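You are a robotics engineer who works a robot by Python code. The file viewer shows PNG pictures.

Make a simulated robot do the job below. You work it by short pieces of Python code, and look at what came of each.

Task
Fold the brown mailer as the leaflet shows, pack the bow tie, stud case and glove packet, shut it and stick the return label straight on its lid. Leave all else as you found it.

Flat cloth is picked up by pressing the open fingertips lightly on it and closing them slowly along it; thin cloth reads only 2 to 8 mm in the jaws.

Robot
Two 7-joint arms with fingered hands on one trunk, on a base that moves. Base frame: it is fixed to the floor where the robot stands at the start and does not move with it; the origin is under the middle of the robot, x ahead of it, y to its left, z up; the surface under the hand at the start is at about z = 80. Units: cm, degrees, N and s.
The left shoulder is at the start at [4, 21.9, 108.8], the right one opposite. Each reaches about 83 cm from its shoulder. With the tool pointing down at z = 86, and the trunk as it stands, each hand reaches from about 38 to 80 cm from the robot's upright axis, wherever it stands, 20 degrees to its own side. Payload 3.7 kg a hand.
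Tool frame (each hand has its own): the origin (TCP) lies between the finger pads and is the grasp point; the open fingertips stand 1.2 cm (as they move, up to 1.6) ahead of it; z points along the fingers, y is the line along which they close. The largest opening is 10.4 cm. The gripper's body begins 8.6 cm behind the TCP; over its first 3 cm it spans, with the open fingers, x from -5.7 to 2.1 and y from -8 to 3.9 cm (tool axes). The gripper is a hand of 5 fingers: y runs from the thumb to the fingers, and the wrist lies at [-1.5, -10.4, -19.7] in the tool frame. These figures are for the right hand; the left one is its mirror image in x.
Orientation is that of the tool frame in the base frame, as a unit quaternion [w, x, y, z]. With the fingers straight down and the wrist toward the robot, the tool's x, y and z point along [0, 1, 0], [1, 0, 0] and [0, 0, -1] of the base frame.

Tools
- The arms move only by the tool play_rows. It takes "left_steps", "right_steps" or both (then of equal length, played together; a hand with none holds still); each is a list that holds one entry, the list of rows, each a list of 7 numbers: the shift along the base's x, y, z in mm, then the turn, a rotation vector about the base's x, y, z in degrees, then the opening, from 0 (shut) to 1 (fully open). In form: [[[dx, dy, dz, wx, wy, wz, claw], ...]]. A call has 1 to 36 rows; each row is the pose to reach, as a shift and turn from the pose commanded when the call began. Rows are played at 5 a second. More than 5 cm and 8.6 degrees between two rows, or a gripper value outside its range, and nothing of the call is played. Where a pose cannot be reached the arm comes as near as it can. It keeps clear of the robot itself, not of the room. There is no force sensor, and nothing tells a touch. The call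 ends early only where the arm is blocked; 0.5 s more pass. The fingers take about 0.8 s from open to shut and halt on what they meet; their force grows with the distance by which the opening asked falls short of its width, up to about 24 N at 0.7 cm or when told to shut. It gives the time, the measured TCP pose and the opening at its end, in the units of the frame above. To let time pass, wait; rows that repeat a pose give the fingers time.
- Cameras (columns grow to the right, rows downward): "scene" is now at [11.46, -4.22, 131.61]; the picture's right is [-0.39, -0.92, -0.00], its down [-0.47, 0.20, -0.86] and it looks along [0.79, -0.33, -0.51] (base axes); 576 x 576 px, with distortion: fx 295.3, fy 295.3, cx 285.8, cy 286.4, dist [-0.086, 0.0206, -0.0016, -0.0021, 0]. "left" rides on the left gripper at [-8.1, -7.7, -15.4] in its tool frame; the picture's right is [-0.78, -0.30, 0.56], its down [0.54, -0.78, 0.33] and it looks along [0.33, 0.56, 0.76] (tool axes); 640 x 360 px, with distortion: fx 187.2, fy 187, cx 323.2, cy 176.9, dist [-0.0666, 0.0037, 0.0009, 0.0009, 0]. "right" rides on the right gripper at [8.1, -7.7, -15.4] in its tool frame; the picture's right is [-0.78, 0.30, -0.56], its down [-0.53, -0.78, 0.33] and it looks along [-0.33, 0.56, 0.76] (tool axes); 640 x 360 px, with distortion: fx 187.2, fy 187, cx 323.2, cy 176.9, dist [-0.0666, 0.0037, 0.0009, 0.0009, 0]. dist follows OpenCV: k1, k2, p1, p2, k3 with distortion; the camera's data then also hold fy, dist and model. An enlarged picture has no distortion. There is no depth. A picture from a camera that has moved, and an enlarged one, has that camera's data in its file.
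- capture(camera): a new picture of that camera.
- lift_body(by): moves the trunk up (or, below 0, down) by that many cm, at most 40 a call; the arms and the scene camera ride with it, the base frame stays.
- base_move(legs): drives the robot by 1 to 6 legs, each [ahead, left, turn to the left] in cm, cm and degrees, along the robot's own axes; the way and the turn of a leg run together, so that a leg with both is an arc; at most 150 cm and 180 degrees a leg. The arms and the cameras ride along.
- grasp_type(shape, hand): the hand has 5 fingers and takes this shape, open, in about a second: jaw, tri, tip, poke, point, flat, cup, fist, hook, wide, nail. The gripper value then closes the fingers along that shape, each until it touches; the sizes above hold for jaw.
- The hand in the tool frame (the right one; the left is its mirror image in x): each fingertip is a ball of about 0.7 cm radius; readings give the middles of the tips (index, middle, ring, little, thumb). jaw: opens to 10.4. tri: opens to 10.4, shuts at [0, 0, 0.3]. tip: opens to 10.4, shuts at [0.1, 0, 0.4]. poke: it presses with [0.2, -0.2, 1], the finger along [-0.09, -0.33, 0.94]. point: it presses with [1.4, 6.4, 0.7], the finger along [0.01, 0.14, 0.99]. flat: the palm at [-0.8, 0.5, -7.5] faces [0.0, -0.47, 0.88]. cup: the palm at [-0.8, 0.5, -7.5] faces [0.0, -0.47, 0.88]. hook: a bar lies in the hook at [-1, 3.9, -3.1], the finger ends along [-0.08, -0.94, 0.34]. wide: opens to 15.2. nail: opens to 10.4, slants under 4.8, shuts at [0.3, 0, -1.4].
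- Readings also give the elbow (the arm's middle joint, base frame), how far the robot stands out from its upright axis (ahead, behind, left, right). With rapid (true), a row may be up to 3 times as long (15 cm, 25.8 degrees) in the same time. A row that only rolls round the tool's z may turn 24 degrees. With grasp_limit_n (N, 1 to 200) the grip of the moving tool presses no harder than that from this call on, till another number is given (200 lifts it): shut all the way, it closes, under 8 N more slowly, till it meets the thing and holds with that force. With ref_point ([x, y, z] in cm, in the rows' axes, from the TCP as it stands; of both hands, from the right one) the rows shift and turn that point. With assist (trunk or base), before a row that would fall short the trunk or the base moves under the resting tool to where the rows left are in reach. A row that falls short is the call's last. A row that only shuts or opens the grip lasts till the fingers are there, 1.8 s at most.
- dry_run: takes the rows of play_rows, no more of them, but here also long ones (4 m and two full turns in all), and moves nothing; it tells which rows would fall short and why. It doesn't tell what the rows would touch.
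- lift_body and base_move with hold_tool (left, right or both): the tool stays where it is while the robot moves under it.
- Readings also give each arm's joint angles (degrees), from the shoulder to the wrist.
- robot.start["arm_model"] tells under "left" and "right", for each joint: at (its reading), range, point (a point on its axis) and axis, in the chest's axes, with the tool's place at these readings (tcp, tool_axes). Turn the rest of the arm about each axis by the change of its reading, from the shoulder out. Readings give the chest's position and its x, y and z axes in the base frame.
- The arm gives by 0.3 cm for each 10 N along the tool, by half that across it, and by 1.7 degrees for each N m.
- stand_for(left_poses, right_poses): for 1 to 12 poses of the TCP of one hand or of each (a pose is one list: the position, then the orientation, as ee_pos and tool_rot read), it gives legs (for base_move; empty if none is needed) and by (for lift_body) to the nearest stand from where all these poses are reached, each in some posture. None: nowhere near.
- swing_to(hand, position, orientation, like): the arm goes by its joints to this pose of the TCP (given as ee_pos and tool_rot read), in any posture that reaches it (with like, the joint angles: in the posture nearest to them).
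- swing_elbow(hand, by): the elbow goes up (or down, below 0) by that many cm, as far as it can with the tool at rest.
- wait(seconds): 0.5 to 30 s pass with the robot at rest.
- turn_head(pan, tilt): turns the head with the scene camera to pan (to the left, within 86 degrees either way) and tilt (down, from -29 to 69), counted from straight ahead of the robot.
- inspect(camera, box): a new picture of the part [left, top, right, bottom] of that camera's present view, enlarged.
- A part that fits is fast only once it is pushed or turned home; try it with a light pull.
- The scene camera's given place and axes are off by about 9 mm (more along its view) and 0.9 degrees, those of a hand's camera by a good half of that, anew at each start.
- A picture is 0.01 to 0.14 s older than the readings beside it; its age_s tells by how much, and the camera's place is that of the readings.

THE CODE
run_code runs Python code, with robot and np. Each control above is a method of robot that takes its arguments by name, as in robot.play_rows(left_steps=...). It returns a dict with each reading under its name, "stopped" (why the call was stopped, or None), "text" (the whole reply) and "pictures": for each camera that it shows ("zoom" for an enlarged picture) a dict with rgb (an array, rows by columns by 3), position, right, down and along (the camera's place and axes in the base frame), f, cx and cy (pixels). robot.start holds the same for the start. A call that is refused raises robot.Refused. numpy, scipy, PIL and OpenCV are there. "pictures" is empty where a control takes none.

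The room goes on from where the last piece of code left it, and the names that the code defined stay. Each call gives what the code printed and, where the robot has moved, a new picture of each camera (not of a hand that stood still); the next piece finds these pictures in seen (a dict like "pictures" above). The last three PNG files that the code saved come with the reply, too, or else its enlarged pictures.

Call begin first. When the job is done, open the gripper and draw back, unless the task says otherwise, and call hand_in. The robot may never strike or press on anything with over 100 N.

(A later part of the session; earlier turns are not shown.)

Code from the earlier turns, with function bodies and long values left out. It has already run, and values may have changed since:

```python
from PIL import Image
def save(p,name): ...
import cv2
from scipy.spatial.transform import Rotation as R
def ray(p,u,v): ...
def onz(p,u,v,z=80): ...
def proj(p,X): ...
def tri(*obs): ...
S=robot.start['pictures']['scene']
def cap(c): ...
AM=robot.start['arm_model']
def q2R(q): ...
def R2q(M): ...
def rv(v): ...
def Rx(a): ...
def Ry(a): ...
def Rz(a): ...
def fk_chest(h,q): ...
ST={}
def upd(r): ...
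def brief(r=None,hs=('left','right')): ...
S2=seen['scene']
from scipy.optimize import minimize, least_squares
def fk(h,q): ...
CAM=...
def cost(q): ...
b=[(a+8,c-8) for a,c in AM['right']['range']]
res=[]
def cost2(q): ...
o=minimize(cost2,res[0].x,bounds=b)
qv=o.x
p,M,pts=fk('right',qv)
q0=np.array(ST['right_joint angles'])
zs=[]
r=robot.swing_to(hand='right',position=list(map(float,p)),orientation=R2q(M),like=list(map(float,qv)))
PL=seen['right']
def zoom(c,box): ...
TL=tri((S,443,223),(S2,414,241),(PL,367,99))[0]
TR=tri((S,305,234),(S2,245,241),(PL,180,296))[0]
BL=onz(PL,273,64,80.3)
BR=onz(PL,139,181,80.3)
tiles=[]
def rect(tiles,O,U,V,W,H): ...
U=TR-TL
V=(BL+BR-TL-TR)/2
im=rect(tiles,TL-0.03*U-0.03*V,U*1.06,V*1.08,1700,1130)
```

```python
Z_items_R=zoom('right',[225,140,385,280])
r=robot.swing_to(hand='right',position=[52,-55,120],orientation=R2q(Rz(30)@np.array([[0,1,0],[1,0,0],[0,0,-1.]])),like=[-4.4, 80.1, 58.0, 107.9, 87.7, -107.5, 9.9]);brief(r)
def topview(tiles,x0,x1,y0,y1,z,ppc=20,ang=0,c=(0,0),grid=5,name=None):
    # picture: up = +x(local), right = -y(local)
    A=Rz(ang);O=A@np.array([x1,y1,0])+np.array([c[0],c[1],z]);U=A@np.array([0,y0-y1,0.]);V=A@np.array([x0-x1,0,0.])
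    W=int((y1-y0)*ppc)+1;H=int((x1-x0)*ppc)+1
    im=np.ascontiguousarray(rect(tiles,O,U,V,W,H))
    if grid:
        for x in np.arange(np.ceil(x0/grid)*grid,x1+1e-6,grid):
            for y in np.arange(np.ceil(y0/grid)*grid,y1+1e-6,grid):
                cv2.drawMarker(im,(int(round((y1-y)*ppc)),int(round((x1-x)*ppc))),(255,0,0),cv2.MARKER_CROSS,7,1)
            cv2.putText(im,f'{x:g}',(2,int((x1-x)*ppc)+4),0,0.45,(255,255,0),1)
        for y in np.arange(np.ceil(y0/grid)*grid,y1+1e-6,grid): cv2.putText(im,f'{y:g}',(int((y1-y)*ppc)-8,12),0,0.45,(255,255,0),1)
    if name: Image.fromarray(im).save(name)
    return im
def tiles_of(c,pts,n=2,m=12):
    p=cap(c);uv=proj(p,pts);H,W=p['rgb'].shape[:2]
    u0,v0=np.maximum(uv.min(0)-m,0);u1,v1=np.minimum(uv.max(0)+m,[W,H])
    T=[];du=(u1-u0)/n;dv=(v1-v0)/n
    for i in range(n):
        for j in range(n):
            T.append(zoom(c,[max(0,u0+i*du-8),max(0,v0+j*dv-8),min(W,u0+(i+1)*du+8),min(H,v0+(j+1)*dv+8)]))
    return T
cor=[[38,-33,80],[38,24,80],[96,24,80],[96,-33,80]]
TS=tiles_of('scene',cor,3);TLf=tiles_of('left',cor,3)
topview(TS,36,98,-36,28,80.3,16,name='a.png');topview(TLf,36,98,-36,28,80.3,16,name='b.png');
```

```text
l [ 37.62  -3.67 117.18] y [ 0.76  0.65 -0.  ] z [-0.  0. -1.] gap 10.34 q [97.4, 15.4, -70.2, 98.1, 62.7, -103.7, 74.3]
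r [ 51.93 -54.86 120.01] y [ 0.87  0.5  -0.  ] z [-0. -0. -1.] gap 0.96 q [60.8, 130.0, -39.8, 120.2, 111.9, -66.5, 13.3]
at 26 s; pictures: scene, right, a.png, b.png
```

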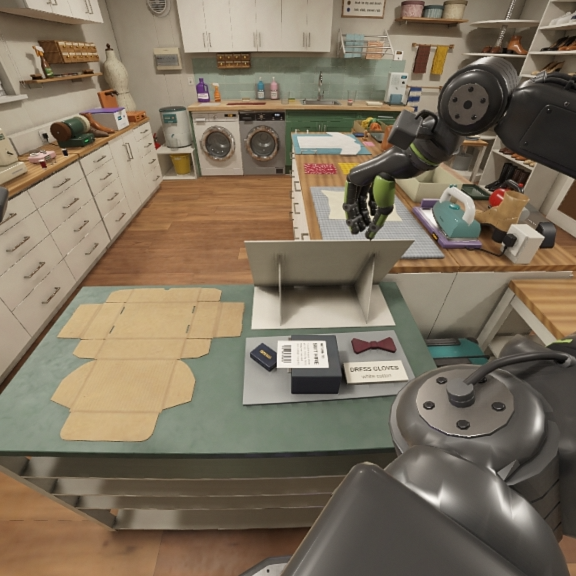

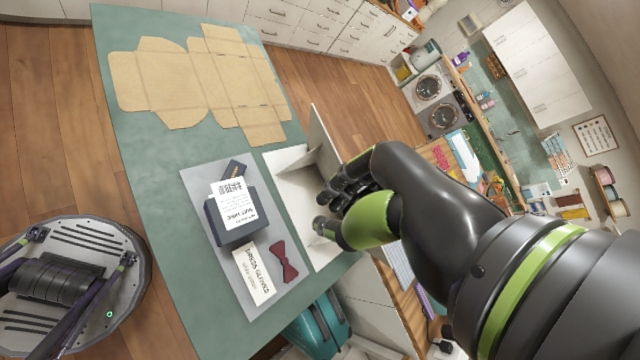

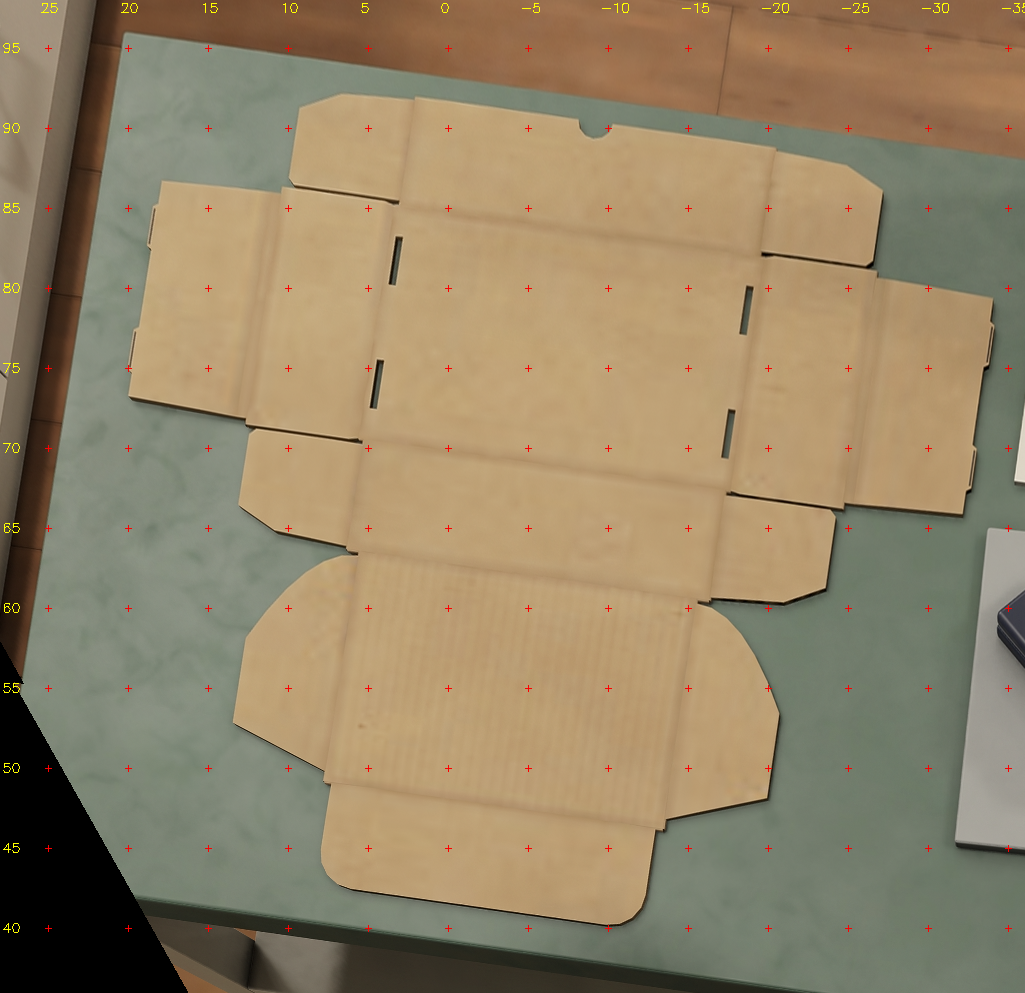

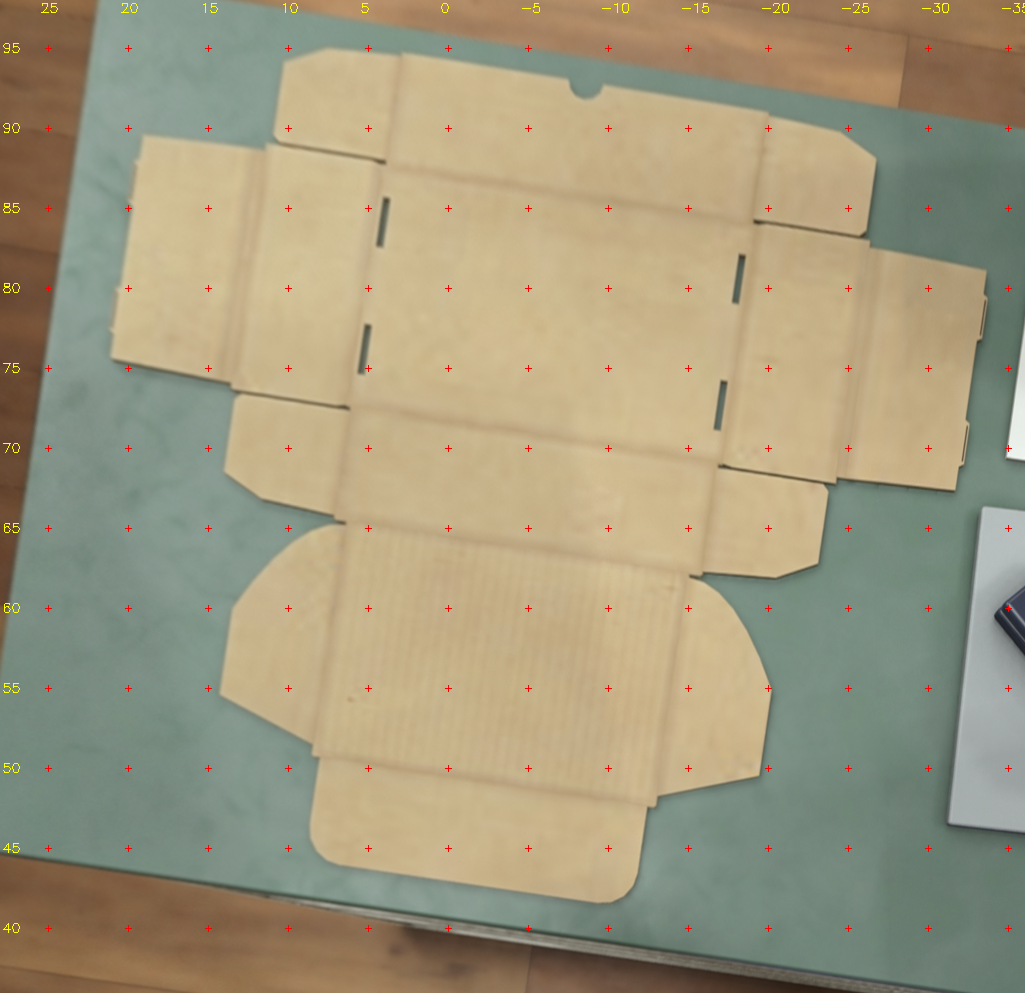

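```python
CMD={}
GRIP={'left':1.0,'right':0.1}
def sync(hs=('left','right')):
    for h in hs: CMD[h]=(np.array(ST[h+'_ee_pos'],float),q2R(ST[h+'_tool_rot']))
def slerp(A,B,t): return R.from_rotvec(R.from_matrix(B@A.T).as_rotvec()*t).as_matrix()@A
def angd(A,B): return np.degrees(R.from_matrix(B@A.T).magnitude())
def mkrows(L=None,Rr=None,v=3.0,w=7.0):
    W={h:x for h,x in (('left',L),('right',Rr)) if x is not None}
    n=max(len(x) for x in W.values());cur={h:(CMD[h][0],CMD[h][1],GRIP[h]) for h in W};out={h:[] for h in W}
    for i in range(n):
        tg={};k=1
        for h in W:
            x=W[h][i] if i<len(W[h]) and W[h][i] is not None else (None,None,None)
            x=tuple(x)+(None,)*(3-len(x))
            tg[h]=tuple(cur[h][j] if x[j] is None else (np.array(x[j],float) if j<2 else x[j]) for j in range(3))
            k=max(k,int(np.ceil(np.linalg.norm(tg[h][0]-cur[h][0])/v-1e-6)),int(np.ceil(angd(cur[h][1],tg[h][1])/w-1e-6)))
        for h in W:
            for j in range(1,k+1):
                t=j/k;out[h].append((cur[h][0]+(tg[h][0]-cur[h][0])*t,slerp(cur[h][1],tg[h][1],t),cur[h][2]+(tg[h][2]-cur[h][2])*t))
            cur[h]=tg[h]
    return out
def rel(h,rows):
    p0,R0=CMD[h]
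    return [[[float(x) for x in list((p-p0)*10)+list(np.degrees(R.from_matrix(M@R0.T).as_rotvec()))+[np.clip(g,0,1)]] for p,M,g in rows]]
def mv(L=None,Rr=None,v=3.0,w=7.0,quiet=False,**kw):
    out=mkrows(L,Rr,v,w);n=len(next(iter(out.values())))
    for s in range(0,n,36):
        args={h+'_steps':rel(h,out[h][s:s+36]) for h in out}
        r=upd(robot.play_rows(**args,**kw))
        for h in out:
            p,M,g=out[h][s:s+36][-1];CMD[h]=(p,M);GRIP[h]=g
        if r.get('stopped'):
            print('STOPPED',r['stopped']);print(r['text'][:600]);sync(list(out));brief(hs=list(out));raise RuntimeError('stopped')
    if not quiet:
        for h in out:
            print(h[0],'at',np.array(ST[h+'_ee_pos']),'err',np.array(ST[h+'_ee_pos'])-CMD[h][0],'rot %.1f'%angd(q2R(ST[h+'_tool_rot']),CMD[h][1]),'gap',ST[h+'_finger_gap'],'q',np.round(ST[h+'_joint angles']).astype(int))
    return r
def dry(L=None,Rr=None):
    out=mkrows(L,Rr,8,20)
    r=robot.dry_run(**{h+'_steps':rel(h,out[h][:36]) for h in out});print(r['text']);return r
def swing(h,p,M,like=None):
    kw={} if like is None else {'like':[float(x) for x in like]}
    r=upd(robot.swing_to(hand=h,position=[float(x) for x in p],orientation=R2q(M),**kw))
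    if r.get('stopped'): print('STOPPED',r['stopped']);sync([h])
    else: CMD[h]=(np.array(p,float),M)
    brief(hs=[h]);return r
DOWN=np.array([[0,1,0],[1,0,0],[0,0,-1.]])
def base_to(x,y,th):
    x0,y0,t0=ST['robot x, y, heading'];legs=[]
    if abs(th-t0)>0.5: legs.append([0,0,float(th-t0)])
    else: th=t0
    d=Rz(-th)@np.array([x-x0,y-y0,0]);
    if np.linalg.norm(d)>0.3: legs.append([float(d[0]),float(d[1]),0])
    r=upd(robot.base_move(legs=legs));sync();print(r.get('stopped'),ST['robot x, y, heading'])
base_to(4,3,-8.2)
brief()
upd(robot.turn_head(pan=0,tilt=45));
```

```text
None [4.42, 2.99, -9.3]
l [ 53.19  -4.82 117.2 ] y [ 0.99 -0.16 -0.  ] z [-0. -0. -1.] gap 10.34 q [97.4, 15.5, -70.1, 98.2, 62.7, -103.7, 74.3]
r [ 23.36 -48.9  120.07] y [ 0.94 -0.34 -0.  ] z [-0.  0. -1.] gap 0.96 q [60.9, 129.9, -39.8, 120.2, 111.9, -66.5, 13.1]
at 32 s; pictures: scene, right, left
```

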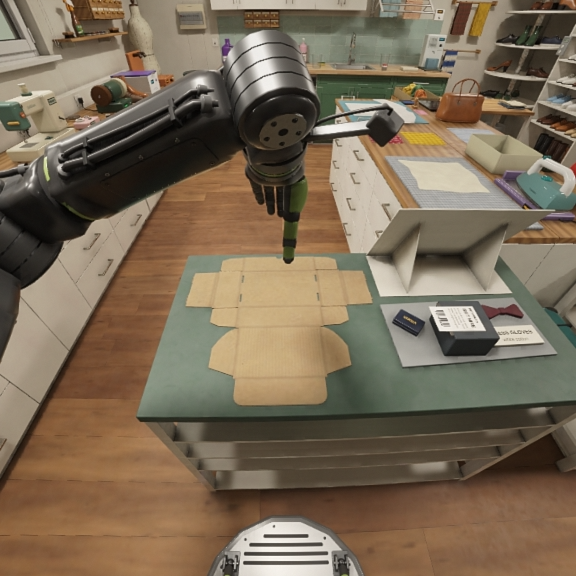

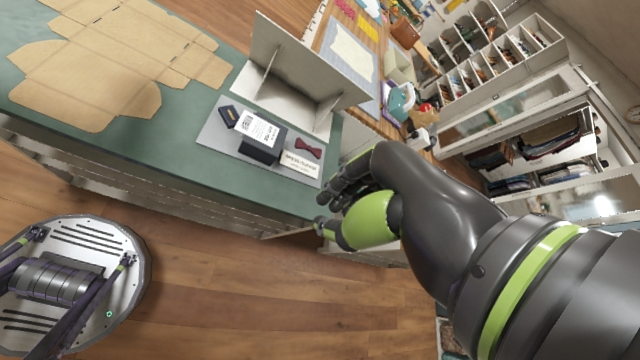

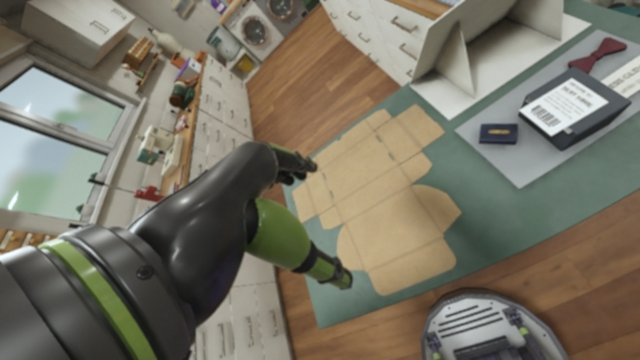

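```python
VIEWS=[]
cor=np.array([[40,-13,80],[43,10,80],[73,22,80],[89,20,80],[95,10,80],[89,-28,80],[80,-35,80],[65,-34,80],[47,-22,80]])
def view(c):
    T=tiles_of(c,cor,2,m=8);VIEWS.append((c,T));return T
view('left')
mv(L=[([52,22,105],Rz(-30)@DOWN,0.1)]);view('left')
mv(Rr=[([48,-32,112],Rz(20)@DOWN,0.1)]);view('right')
view('scene')
mv(L=[([62,16,98],Rz(-75)@DOWN)],Rr=[([58,-24,98],Rz(65)@DOWN)]);view('left');view('right')
mv(L=[([47,12,96],Rz(-8)@Ry(-15)@DOWN)],Rr=[([45,-20,96],Rz(-5)@Ry(-15)@DOWN)]);view('left');view('right')
```

```text
l at [ 51.78  21.87 105.12] err [-0.22 -0.13  0.12] rot 0.4 gap 1.18 q [ 77  74 -69 124  74 -67  31]
r at [ 47.89 -32.06 112.01] err [-0.11 -0.06  0.01] rot 0.4 gap 0.96 q [-29 123  30 108 114 -41   4]
l at [61.82 16.04 98.  ] err [-0.18  0.04  0.  ] rot 0.3 gap 1.01 q [ 73  50 -71  82 101 -64 -40]
r at [ 57.25 -24.55  98.72] err [-0.75 -0.55  0.72] rot 2.4 gap 0.96 q [-66 146  39  75 163 -43 -74]
l at [53.64 13.94 97.05] err [6.64 1.94 1.05] rot 31.4 gap 1.01 q [ 64  64 -73 124  50 -53  37]
r at [ 50.73 -22.65  97.61] err [ 5.73 -2.65  1.61] rot 33.4 gap 0.96 q [-48 147  16 115 163  11 -43]
at 43 s; pictures: scene, right, left, 112_zoom.png, 113_zoom.png, 114_zoom.png
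```

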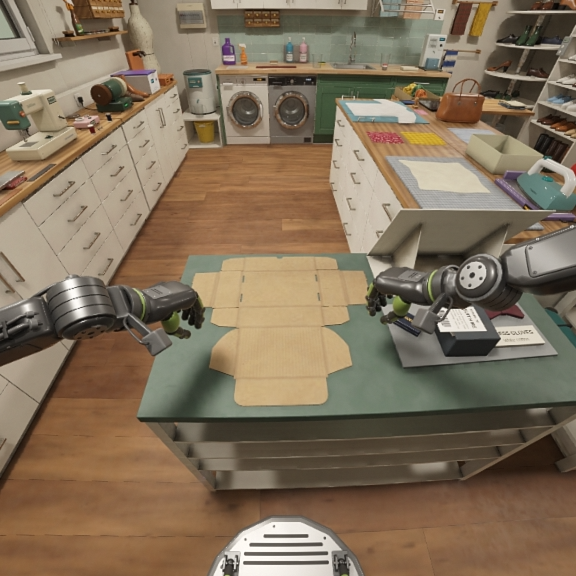

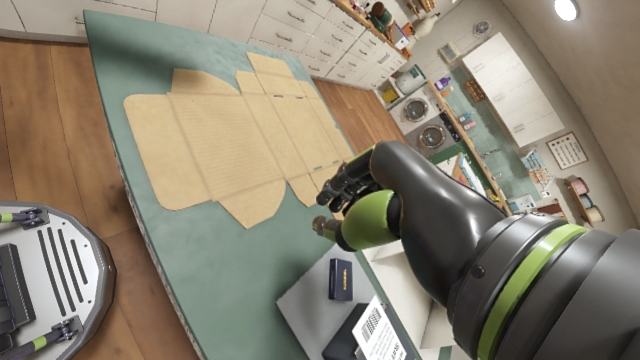

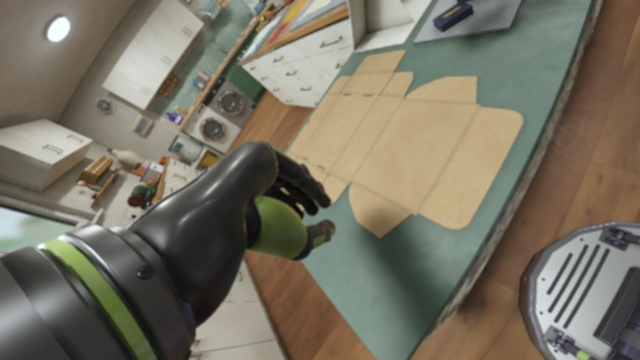

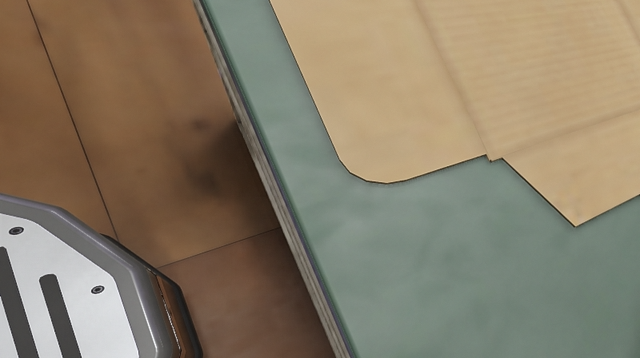

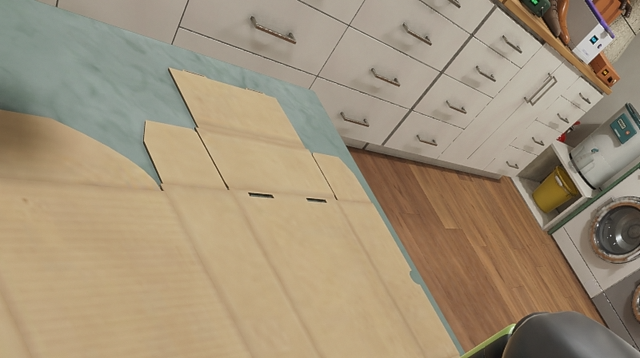

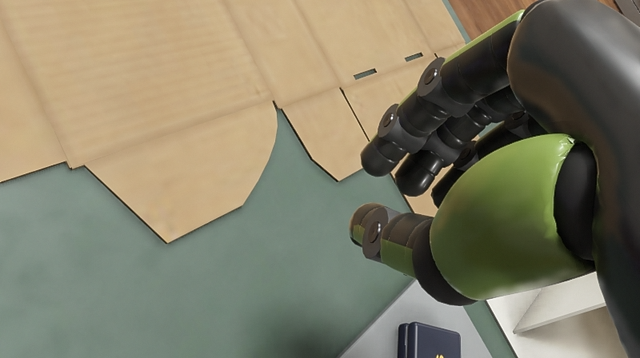

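```python
r=upd(robot.wait(seconds=0.5));sync();brief()
RNG=np.array(AM['right']['range'])
def ik(h,p,M,q0=None,pref=None,wp=0.02):
    mid=np.array([45,45,0,85,0,-30,0.]) if pref is None else np.array(pref,float)
    q0=np.array(ST[h+'_joint angles'],float) if q0 is None else np.array(q0,float)
    def f(q):
        pp,MM,_=fk(h,q);lim=np.maximum(0,20-np.minimum(q-RNG[:,0],RNG[:,1]-q))
        return np.r_[(pp-p)*3,np.degrees(R.from_matrix(MM@M.T).as_rotvec()),wp*0.1*(q-mid),wp*lim]
    o=least_squares(f,np.clip(q0,RNG[:,0]+1,RNG[:,1]-1),bounds=(RNG[:,0],RNG[:,1]),max_nfev=60)
    pp,MM,pts=fk(h,o.x)
    return o.x,np.linalg.norm(pp-p),angd(MM,M),pts
for h,p,M in [('right',[50,-25,100],Rz(20)@DOWN),('right',[58,-24,98],Rz(65)@DOWN),('right',[55,-15,83],Rz(-8)@DOWN),('right',[55,-15,83],Rz(82)@DOWN),('right',[55,-15,83],Rz(130)@DOWN),('right',[55,-15,83],Rz(172)@DOWN),('right',[55,-15,83],Rz(-60)@DOWN),('right',[55,-15,83],Rz(-98)@DOWN)]:
    q,e,a,pts=ik(h,np.array(p),M,[60,50,-60,90,80,-70,0]);print(p,q.round(),round(e,2),round(a,1),pts[3],pts[5])
```

```text
l [53.67 13.96 97.05] y [ 0.77 -0.62  0.14] z [ 0.13 -0.06 -0.99] gap 1.01 q [64.1, 63.7, -73.3, 123.8, 49.6, -53.1, 36.9]
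r [ 50.75 -22.65  97.6 ] y [0.87 0.47 0.14] z [ 0.14  0.03 -0.99] gap 0.96 q [-47.5, 146.9, 15.9, 115.1, 163.2, 10.5, -43.4]
[50, -25, 100] [ 47.  50. -38. 113.  60. -78.  16.] 0.0 0.0 [ 17.92 -44.69 108.49] [ 40.7  -29.99 119.72]
[58, -24, 98] [ 59.  30. -36.  70.  79. -88. -50.] 0.0 0.0 [ 27.27 -37.48 108.58] [ 54.95 -34.1  117.72]
[55, -15, 83] [ 42.  27. -60.  96.  19. -74.  56.] 0.0 0.0 [ 22.9  -34.87 100.84] [ 44.45 -15.04 102.72]
[55, -15, 83] [ 48.  21. -45.  64.  78. -78. -68.] 0.0 0.0 [ 26.57 -32.64 102.74] [ 55.04 -25.55 102.72]
[55, -15, 83] [  65.    2.  -49.   20.   75. -101. -126.] 0.0 0.0 [ 34.39 -22.83 109.74] [ 62.87 -22.03 102.72]
[55, -15, 83] [  72.   -8.  -82.    8.   87. -106. -164.] 0.95 3.3 [ 35.54 -16.91 112.31] [ 63.5  -15.09 103.58]
[55, -15, 83] [  62.   16.  -86.   82.   31. -100.  117.] 0.0 0.0 [ 31.28 -30.01 107.44] [ 48.47  -6.7  102.72]
[55, -15, 83] [  77.    3. -109.   59.   70.  -99.  150.] 0.0 0.0 [ 35.78 -23.42 114.24] [ 54.96  -4.44 102.72]
at 43 s; pictures: scene
```

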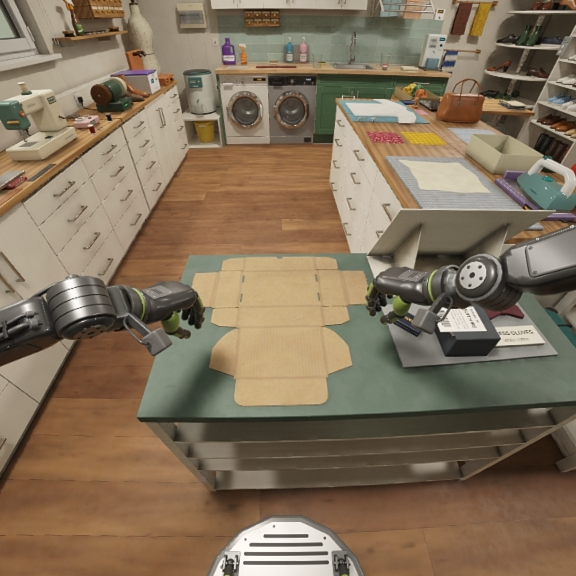

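```python
def mv(L=None,Rr=None,v=3.0,w=7.0,quiet=False,**kw):
    out=mkrows(L,Rr,v,w);n=len(next(iter(out.values())))
    for s in range(0,n,36):
        args={h+'_steps':rel(h,out[h][s:s+36]) for h in out}
        r=upd(robot.play_rows(**args,**kw));ST['text']=r['text']
        for h in out:
            p,M,g=out[h][s:s+36][-1];CMD[h]=(p,M);GRIP[h]=g
        extra=[l for l in r['text'].split('\n') if not any(l.startswith(k) for k in ('time_s','left_','right_','trunk travel','robot x','stands out','chest ','head pan'))]
        if extra: print('NOTE:',extra)
        bad=[h for h in out if np.linalg.norm(np.array(ST[h+'_ee_pos'])-CMD[h][0])>2.0 or angd(q2R(ST[h+'_tool_rot']),CMD[h][1])>8]
        if r.get('stopped') or bad:
            print('STOPPED',r.get('stopped'),bad);sync(list(out));brief(hs=list(out));raise RuntimeError('stopped')
    if not quiet:
        for h in out:
            print(h[0],'at',np.array(ST[h+'_ee_pos']),'err',np.array(ST[h+'_ee_pos'])-CMD[h][0],'rot %.1f'%angd(q2R(ST[h+'_tool_rot']),CMD[h][1]),'gap',ST[h+'_finger_gap'],'q',np.round(ST[h+'_joint angles']).astype(int))
    return r
Q0=[60,50,-60,90,80,-70,0]
def swik(h,p,M,q0=None):
    if q0 is None: q0=Q0 if h=='right' else Q0
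    q,e,a,pts=ik(h,np.array(p,float),M,q0);print('ik',q.round(),round(e,2),round(a,1))
    return swing(h,p,M,q)
mv(Rr=[([52,-24,106],None)])
swik('right',[52,-22,106],Rz(10)@DOWN);view('right')
mv(Rr=[([66,-20,98],Rz(85)@DOWN)],L=[([46,14,98],Rz(-8)@DOWN)]);view('right');view('left')
mv(Rr=[([47,-18,98],Rz(-8)@DOWN)],L=[([70,12,98],Rz(-100)@DOWN)],w=6);view('right');view('left')
mv(Rr=[([44,-38,104],Rz(10)@DOWN)],L=[([50,32,104],Rz(-30)@DOWN)]);view('right');view('left')
for pan,tilt in [(0,45),(-25,35),(20,55),(-15,62)]:
    upd(robot.turn_head(pan=pan,tilt=tilt));view('scene')
upd(robot.turn_head(pan=0,tilt=48))
print(len(VIEWS));save(VIEWS[-1][1][0],'a.png')
```

```text
NOTE: ["right joints allow a turn about the tool's z of: [0.0, -90.0]"]
r at [ 52.1  -24.05 106.18] err [ 0.1  -0.05  0.18] rot 0.0 gap 0.96 q [-34 147  14 112 164  -4 -38]
ik [ 55.  38. -35. 112.  52. -95.  27.] 0.0 0.0
r [ 51.99 -22.08 106.03] y [ 0.98  0.17 -0.  ] z [ 0. -0. -1.] gap 0.96 q [55.9, 38.2, -35.7, 112.2, 52.1, -95.4, 28.3]
NOTE: ['right hand out of reach, approached as far as the arm can: row 11 (row 11: joint 4 at its end (1 is at the shoulder); short by 1.0 cm and 3.0 degrees)', "left joints allow a turn about the tool's z of: [250.0, -80.0]", "right joints allow a turn about the tool's z of: [0.0, 0.0]"]
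l at [45.85 13.9  97.82] err [-0.15 -0.1  -0.18] rot 0.3 gap 1.01 q [ 64  55 -72 140  41 -93  79]
r at [ 65.18 -20.14  98.36] err [-0.82 -0.14  0.36] rot 3.3 gap 0.96 q [ 87   2 -35   0  72 -89 -94]
NOTE: ["left joints allow a turn about the tool's z of: [0.0, 0.0]", "right joints allow a turn about the tool's z of: [10.0, -240.0]"]
l at [70.08 11.89 97.95] err [ 0.08 -0.11 -0.05] rot 0.5 gap 1.01 q [ 85  11 -66   9 103 -91 -94]
r at [ 46.03 -18.1   98.39] err [-0.97 -0.1   0.39] rot 3.4 gap 0.96 q [  37   26  -35  128   22 -111   47]
NOTE: ["left joints allow a turn about the tool's z of: [190.0, -150.0]", "right joints allow a turn about the tool's z of: [150.0, -180.0]"]
l at [ 50.02  31.85 103.82] err [ 0.02 -0.15 -0.18] rot 0.4 gap 1.01 q [ 68  93 -64 123  86 -56  12]
r at [ 43.16 -38.12 104.32] err [-0.84 -0.12  0.32] rot 3.9 gap 0.96 q [ 26  55   1 117  63 -94  10]
19
at 67 s; pictures: scene, right, left, a.png
```

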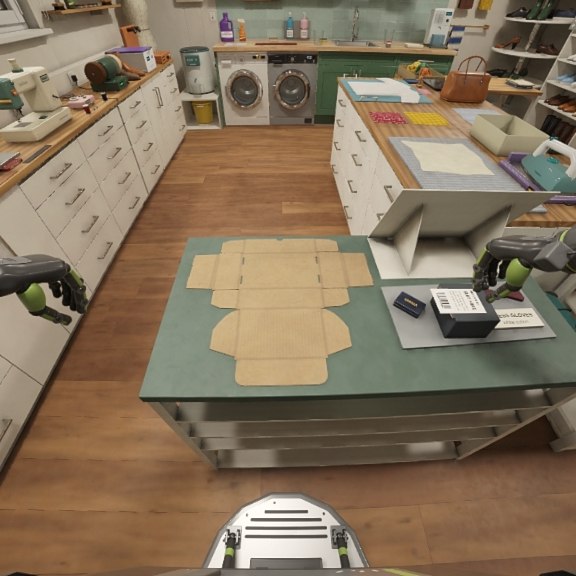

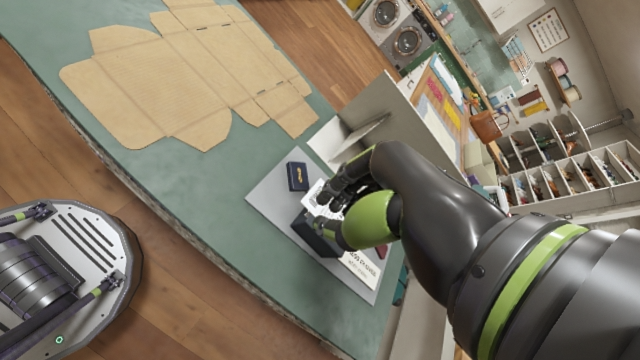

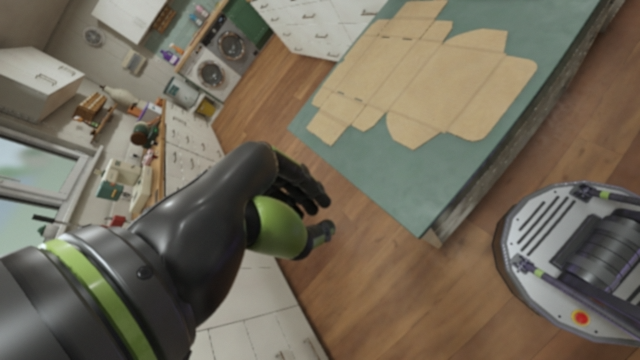

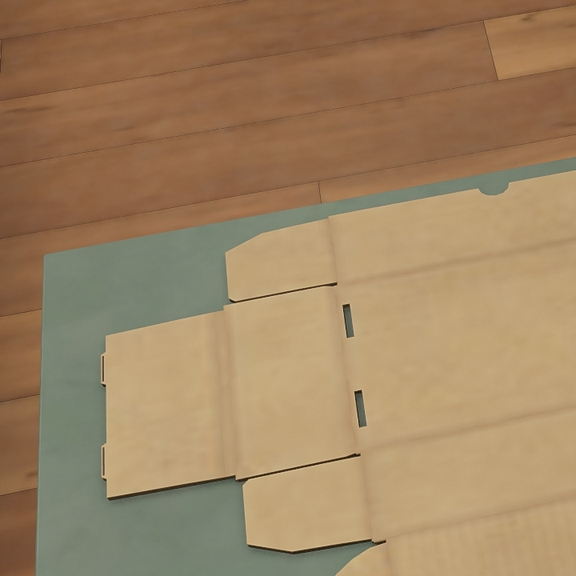

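```python
sync()
PP=16;X0,X1,Y0,Y1=34,100,-40,28
tops=[topview(T,X0,X1,Y0,Y1,80.3,PP,grid=0) for c,T in VIEWS]
def card(im):
    f=im.astype('f4')+1;c=(f[...,0]-f[...,2])/(f.sum(2));g=f[...,1]/f[...,0]
    m=((g<0.97)&(f[...,1]>110)&(g>0.76)&(c>0.04)).astype('f4');return cv2.GaussianBlur(m,(0,0),1.5)
ms=[card(t) for t in tops]
Image.fromarray(np.vstack([np.hstack([cv2.resize(tops[i*5+j] if i*5+j<19 else tops[0]*0,(300,290)) for j in range(5)]) for i in range(4)])).save('a.png')
Image.fromarray(np.vstack([np.hstack([cv2.resize((ms[i*5+j]*255).astype('u1') if i*5+j<19 else (ms[0]*0).astype('u1'),(300,290)) for j in range(5)]) for i in range(4)])).save('b.png')
Image.fromarray(tops[15]).save('c.png')
```

```text
at 67 s; pictures: a.png, b.png, c.png
```

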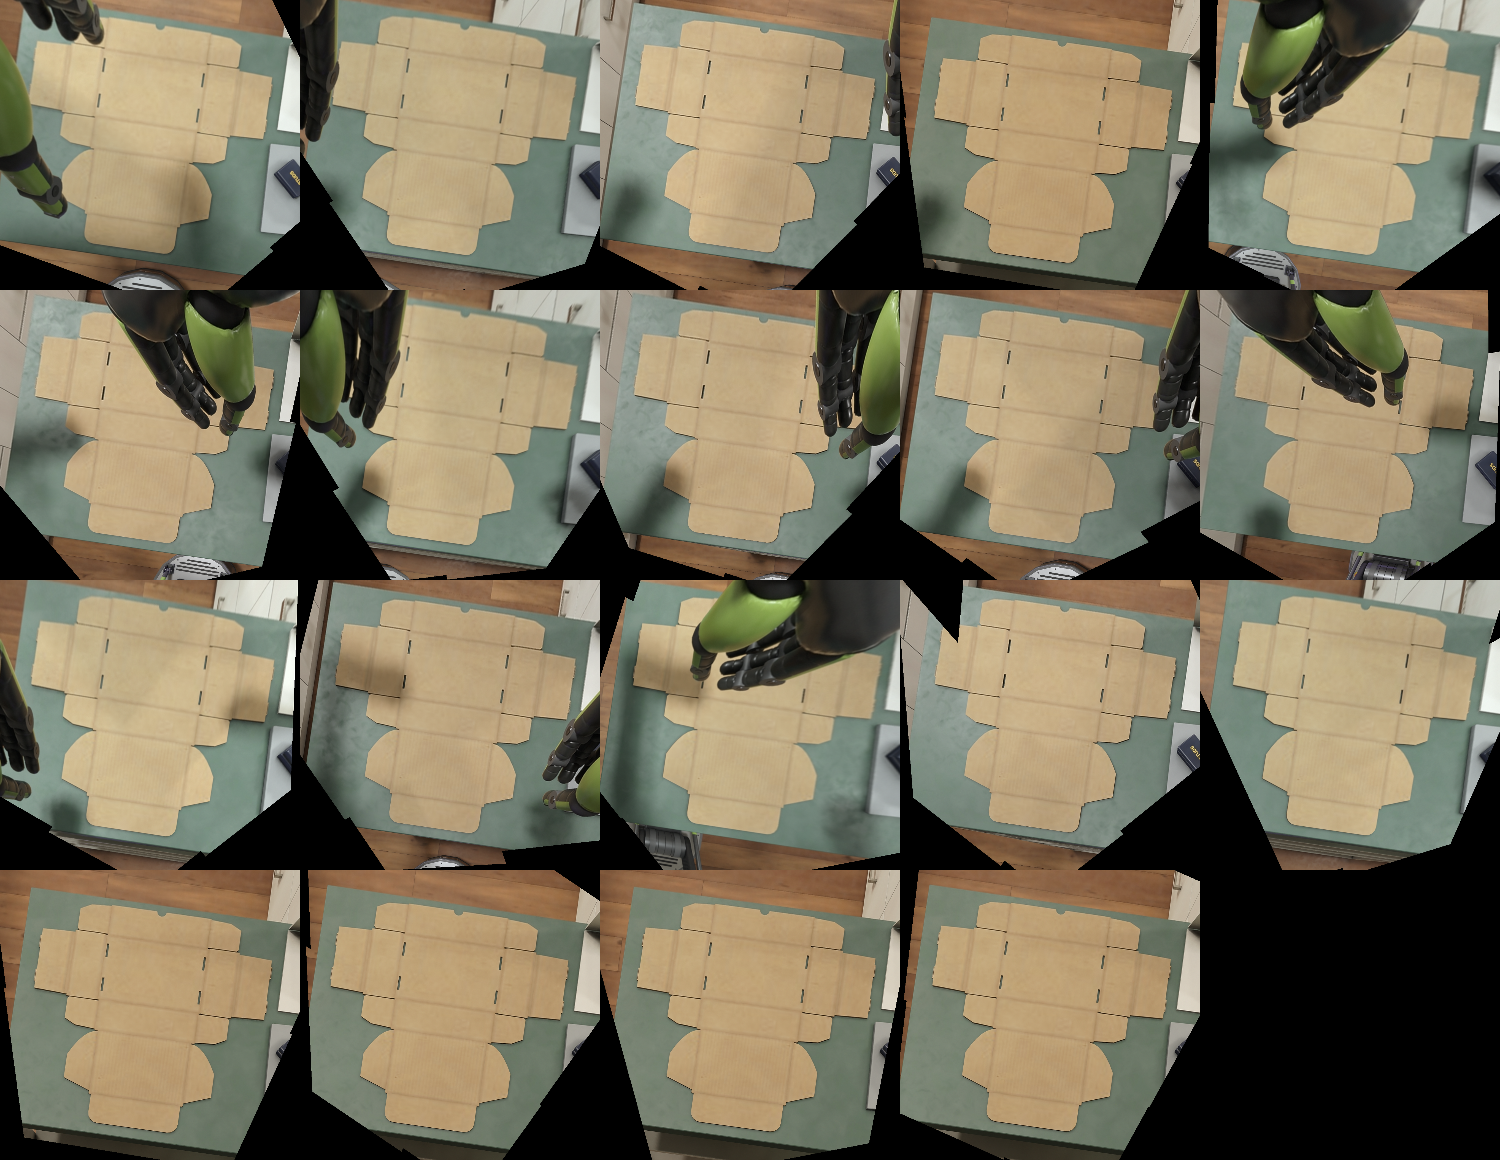

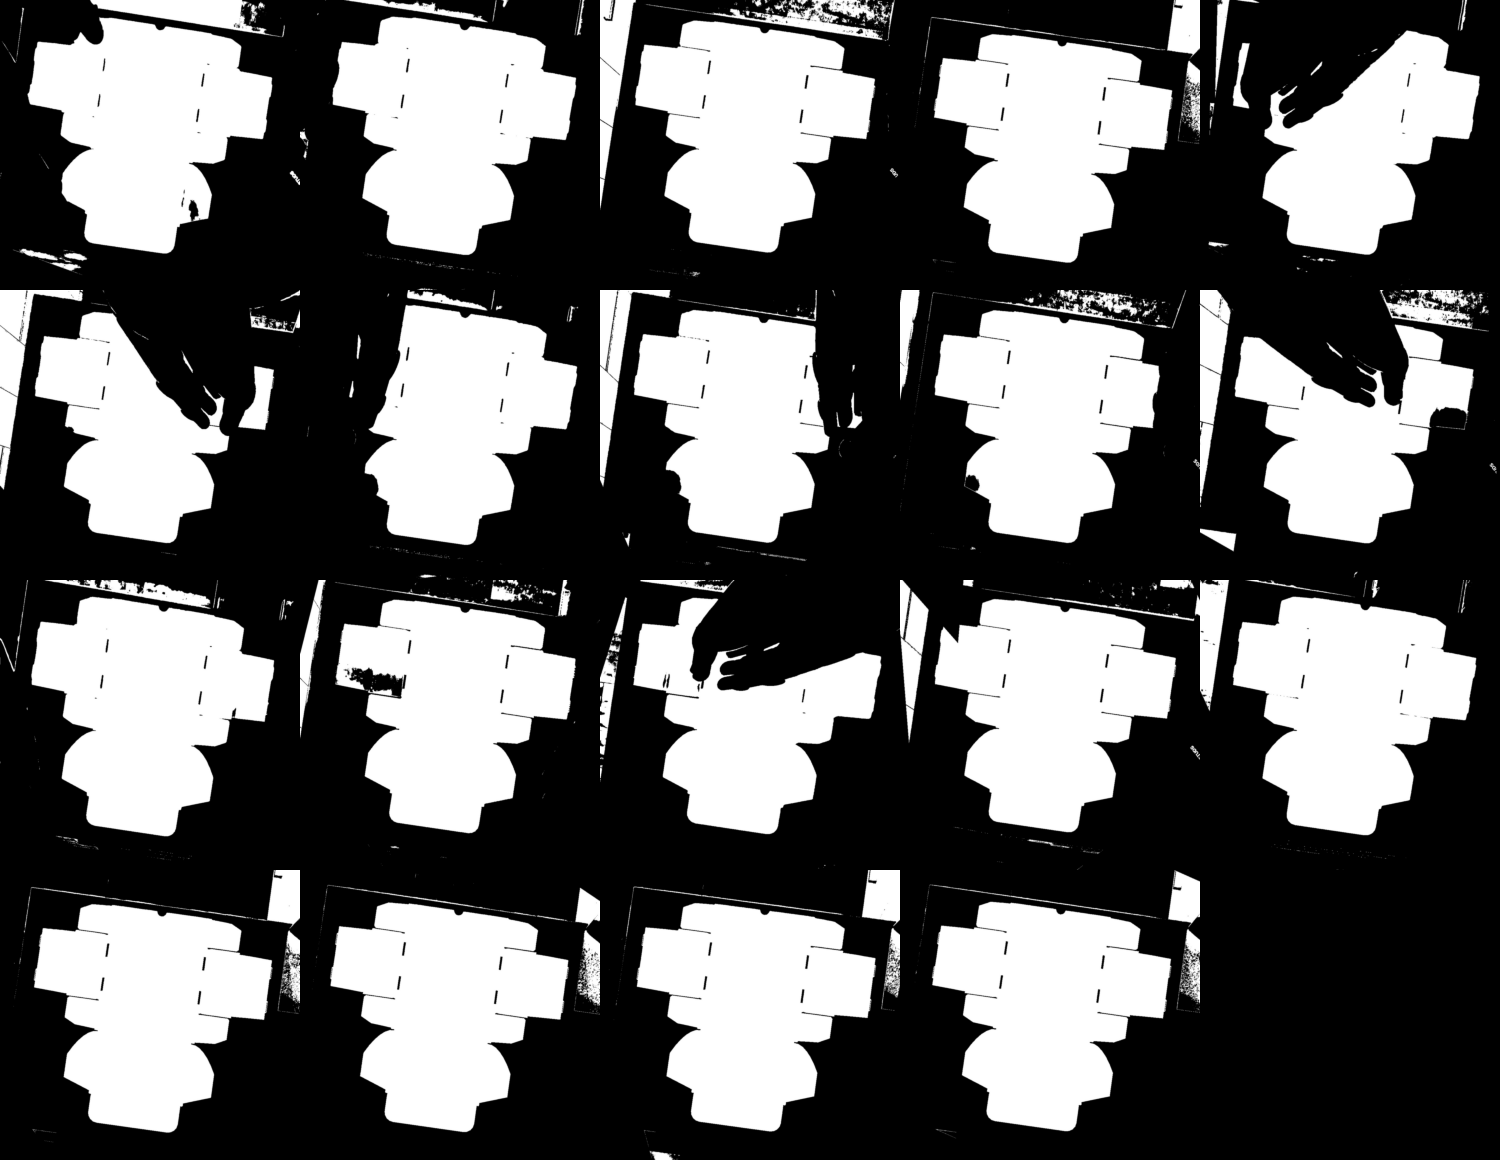

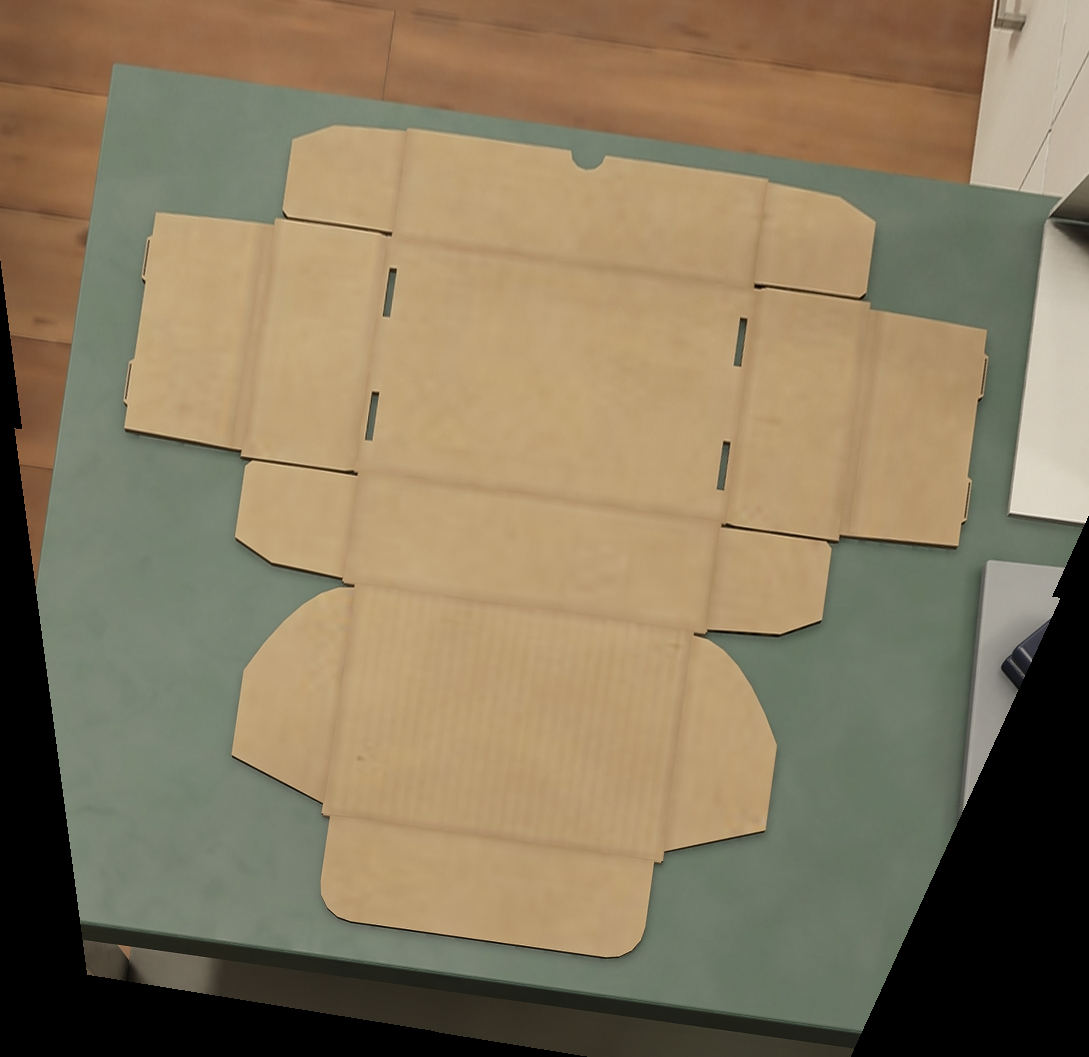

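```python
F=[(588,165),(293,140),(874,222),(156,213),(987,330),(125,430),(958,547),(390,292),(372,416),(741,341),(723,465),(236,537),(822,621),(233,755),(766,830),(326,805),(662,855),(328,912),(635,950),(345,586),(700,634)]
ref=ms[15];hw=36;obs=[]
for vi,(c,T) in enumerate(VIEWS):
    m=np.pad(ms[vi],120);loc=[]
    for fi,(u,v) in enumerate(F):
        t=ref[v-hw:v+hw+1,u-hw:u+hw+1];sr=70
        w=m[120+v-hw-sr:120+v+hw+sr+1,120+u-hw-sr:120+u+hw+sr+1]
        s=cv2.matchTemplate(w,t,cv2.TM_CCOEFF_NORMED);j,i=np.unravel_index(np.argmax(s),s.shape)
        if s.max()>(0.8 if 7<=fi<=10 else 0.95) and 0<i<2*sr and 0<j<2*sr:
            di=(s[j,i-1]-s[j,i+1])/(2*(s[j,i-1]-2*s[j,i]+s[j,i+1]));dj=(s[j-1,i]-s[j+1,i])/(2*(s[j-1,i]-2*s[j,i]+s[j+1,i]))
            loc.append((fi,u+i-sr+di,v+j-sr+dj))
    for fi,u,v in loc:
        X=np.array([X1-v/PP,Y1-u/PP,80.3]);p=T[0];A=np.array([p['right'],p['down'],p['along']]);d=A@(X-p['position'])
        obs.append((vi,fi,d/np.linalg.norm(d)))
    print(c,len(loc),end='; ')
ci={'scene':0,'left':1,'right':2}
VI=np.array([o[0] for o in obs]);FI=np.array([o[1] for o in obs]);DD=np.array([o[2] for o in obs])
PA=np.array([[T[0]['right'],T[0]['down'],T[0]['along']] for c,T in VIEWS]);PO=np.array([T[0]['position'] for c,T in VIEWS]);CI=np.array([ci[c] for c,T in VIEWS])
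P0=np.array([[X1-v/PP,Y1-u/PP,80.3] for u,v in F]);nf=len(F);nv=len(VIEWS)
def resid(x,raw=False):
    cal=x[:18].reshape(3,6);P=x[18:18+3*nf].reshape(-1,3);nz=x[18+3*nf:].reshape(nv,6)
    e=cal[CI]+nz;Rc=R.from_rotvec(np.radians(e[:,3:])).as_matrix()
    d=np.einsum('nij,nj->ni',PA[VI],P[FI]-PO[VI])-e[VI,:3];d=np.einsum('nji,nj->ni',Rc[VI],d)
    rr=(d/np.linalg.norm(d,axis=1)[:,None]-DD)
    if raw: return rr
    return np.r_[rr.ravel()/0.0012,(cal/np.array([[.7]*3+[.6]*3,[.4]*3+[.4]*3,[.4]*3+[.4]*3])).ravel(),(nz/np.array([.04]*3+[.08]*3)).ravel(),(P[:,2]-P[7:11,2].mean())/0.3]
o=least_squares(resid,np.r_[np.zeros(18),P0.ravel(),np.zeros(6*nv)],loss='soft_l1',f_scale=1.5,max_nfev=60)
cal=o.x[:18].reshape(3,6);P=o.x[18:18+3*nf].reshape(-1,3);print();print(cal);print(P);print(np.percentile(np.linalg.norm(resid(o.x,True),axis=1),[50,90,99])*1000);print(o.x[18+3*nf:].reshape(nv,6).std(0))
```

```text
left 21; left 20; right 21; scene 21; left 20; right 19; left 19; right 19; right 21; right 18; left 21; right 20; left 19; right 21; left 21; scene 21; scene 21; scene 21; scene 20; 
[[-0.97 -1.57  0.65  0.39  0.43  0.03]
 [-0.6  -0.52  0.2  -0.35  0.8  -0.51]
 [ 0.39 -0.18 -0.4   0.28 -0.08 -0.58]]
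[[ 92.45  -8.89  80.92]
 [ 93.77   9.65  81.05]
 [ 88.69 -26.82  81.13]
 [ 89.13  18.15  80.97]
 [ 80.65 -33.55  81.9 ]
 [ 72.99  21.46  80.41]
 [ 65.79 -30.66  81.84]
 [ 84.52   3.65  80.85]
 [ 76.45   4.72  80.95]
 [ 81.27 -18.49  80.99]
 [ 73.41 -17.38  80.98]
 [ 65.86  14.53  80.35]
 [ 60.45 -24.87  81.1 ]
 [ 52.4   15.38  80.44]
 [ 47.42 -20.44  81.3 ]
 [ 51.71   7.7   80.85]
 [ 47.71 -14.35  82.  ]
 [ 43.94   8.34  82.62]
 [ 41.14 -12.44  81.94]
 [ 65.69   6.39  80.88]
 [ 62.69 -15.86  80.95]]
[  7.7   61.99 120.5 ]
[0.09 0.04 0.33 0.12 0.12 0.24]
at 67 s; pictures: none, as the robot has not moved
```

```python
def match(ref,m,u,v,u1,v1,sr,hw=30):
    t=ref[v-hw:v+hw+1,u-hw:u+hw+1];u1=int(round(u1));v1=int(round(v1))
    w=m[120+v1-hw-sr:120+v1+hw+sr+1,120+u1-hw-sr:120+u1+hw+sr+1]
    s=cv2.matchTemplate(w,t,cv2.TM_SQDIFF)/t.size;j,i=np.unravel_index(np.argmin(s),s.shape)
    if not(0<i<2*sr and 0<j<2*sr): return None
    di=(s[j,i-1]-s[j,i+1])/(2*(s[j,i-1]-2*s[j,i]+s[j,i+1])+1e-12);dj=(s[j-1,i]-s[j+1,i])/(2*(s[j-1,i]-2*s[j,i]+s[j+1,i])+1e-12)
    return u1+i-sr+di,v1+j-sr+dj,s.min()
obs=[]
for vi,(c,T) in enumerate(VIEWS):
    m=np.pad(ms[vi],120);loc=[]
    for fi,(u,v) in enumerate(F):
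        a=match(ref,m,u,v,u,v,75,36)
        if a and a[2]<0.02: loc.append((fi,a[0],a[1]))
    H,inl=cv2.findHomography(np.array([F[l[0]] for l in loc],'f4'),np.array([l[1:] for l in loc],'f4'),cv2.RANSAC,3.0)
    loc=[l for l,k in zip(loc,inl.ravel()) if k]
    for fi,u,v in loc:
        X=np.array([X1-v/PP,Y1-u/PP,80.3]);p=T[0];A=np.array([p['right'],p['down'],p['along']]);d=A@(X-p['position'])
        obs.append((vi,fi,d/np.linalg.norm(d)))
    print(c,len(loc),end='; ')
VI=np.array([o[0] for o in obs]);FI=np.array([o[1] for o in obs]);DD=np.array([o[2] for o in obs])
o=least_squares(resid,np.r_[np.zeros(18),P0.ravel(),np.zeros(6*nv)],max_nfev=60)
cal=o.x[:18].reshape(3,6);P=o.x[18:18+3*nf].reshape(-1,3);print();print(cal);print(P);print(np.percentile(np.linalg.norm(resid(o.x,True),axis=1),[50,90,99])*1000);print(o.x[18+3*nf:].reshape(nv,6))
```

```text
left 18; left 21; right 21; scene 21; left 15; right 16; left 15; right 16; right 18; right 15; left 21; right 20; left 16; right 20; left 21; scene 21; scene 21; scene 21; scene 21; 
[[-0.22 -0.37  0.76  0.87 -0.07 -0.19]
 [-0.08 -0.44  0.34 -0.56  0.7  -0.57]
 [-0.16  0.13 -0.39  0.26  0.01 -0.52]]
[[ 92.42  -8.81  80.35]
 [ 93.94   9.86  80.33]
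 [ 88.98 -26.93  80.31]
 [ 89.14  18.49  80.34]
 [ 82.03 -34.07  80.33]
 [ 75.28  20.34  80.32]
 [ 68.12 -32.19  80.34]
 [ 84.22   3.7   80.35]
 [ 76.28   4.8   80.36]
 [ 81.23 -18.49  80.36]
 [ 73.27 -17.35  80.37]
 [ 68.44  13.33  80.33]
 [ 63.36 -23.59  80.34]
 [ 54.62  13.44  80.34]
 [ 50.07 -20.03  80.35]
 [ 51.53   7.61  80.3 ]
 [ 48.45 -13.47  80.33]
 [ 44.73   7.43  80.34]
 [ 42.45 -11.8   80.34]
 [ 65.42   6.45  80.33]
 [ 62.48 -15.86  80.33]]
[0.31 0.68 1.23]
[[ 0.03 -0.01 -0.04  0.02  0.11  0.01]
 [-0.    0.02  0.01 -0.04 -0.02  0.03]
 [ 0.    0.   -0.03  0.04 -0.01  0.02]
 [-0.   -0.    0.01  0.01 -0.01 -0.  ]
 [-0.04 -0.    0.    0.01 -0.1  -0.  ]
 [ 0.02 -0.01 -0.01  0.02  0.04  0.01]
 [-0.01  0.04  0.01 -0.06  0.    0.02]
 [ 0.01  0.01 -0.01 -0.03 -0.01 -0.01]
 [-0.    0.    0.   -0.01  0.   -0.01]
 [ 0.02 -0.02 -0.    0.06  0.05  0.03]
 [ 0.02 -0.04  0.02  0.01 -0.01 -0.06]
 [-0.03  0.02  0.02 -0.04 -0.04 -0.05]
 [ 0.   -0.03  0.    0.03  0.01 -0.07]
 [-0.02 -0.01  0.02 -0.02 -0.03 -0.02]
 [ 0.01  0.    0.    0.    0.03  0.05]
 [-0.    0.   -0.    0.    0.   -0.  ]
 [ 0.   -0.01  0.    0.03 -0.    0.  ]
 [-0.    0.01 -0.   -0.03 -0.01 -0.  ]
 [ 0.01  0.   -0.    0.    0.02 -0.  ]]
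at 67 s; pictures: none, as the robot has not moved
```

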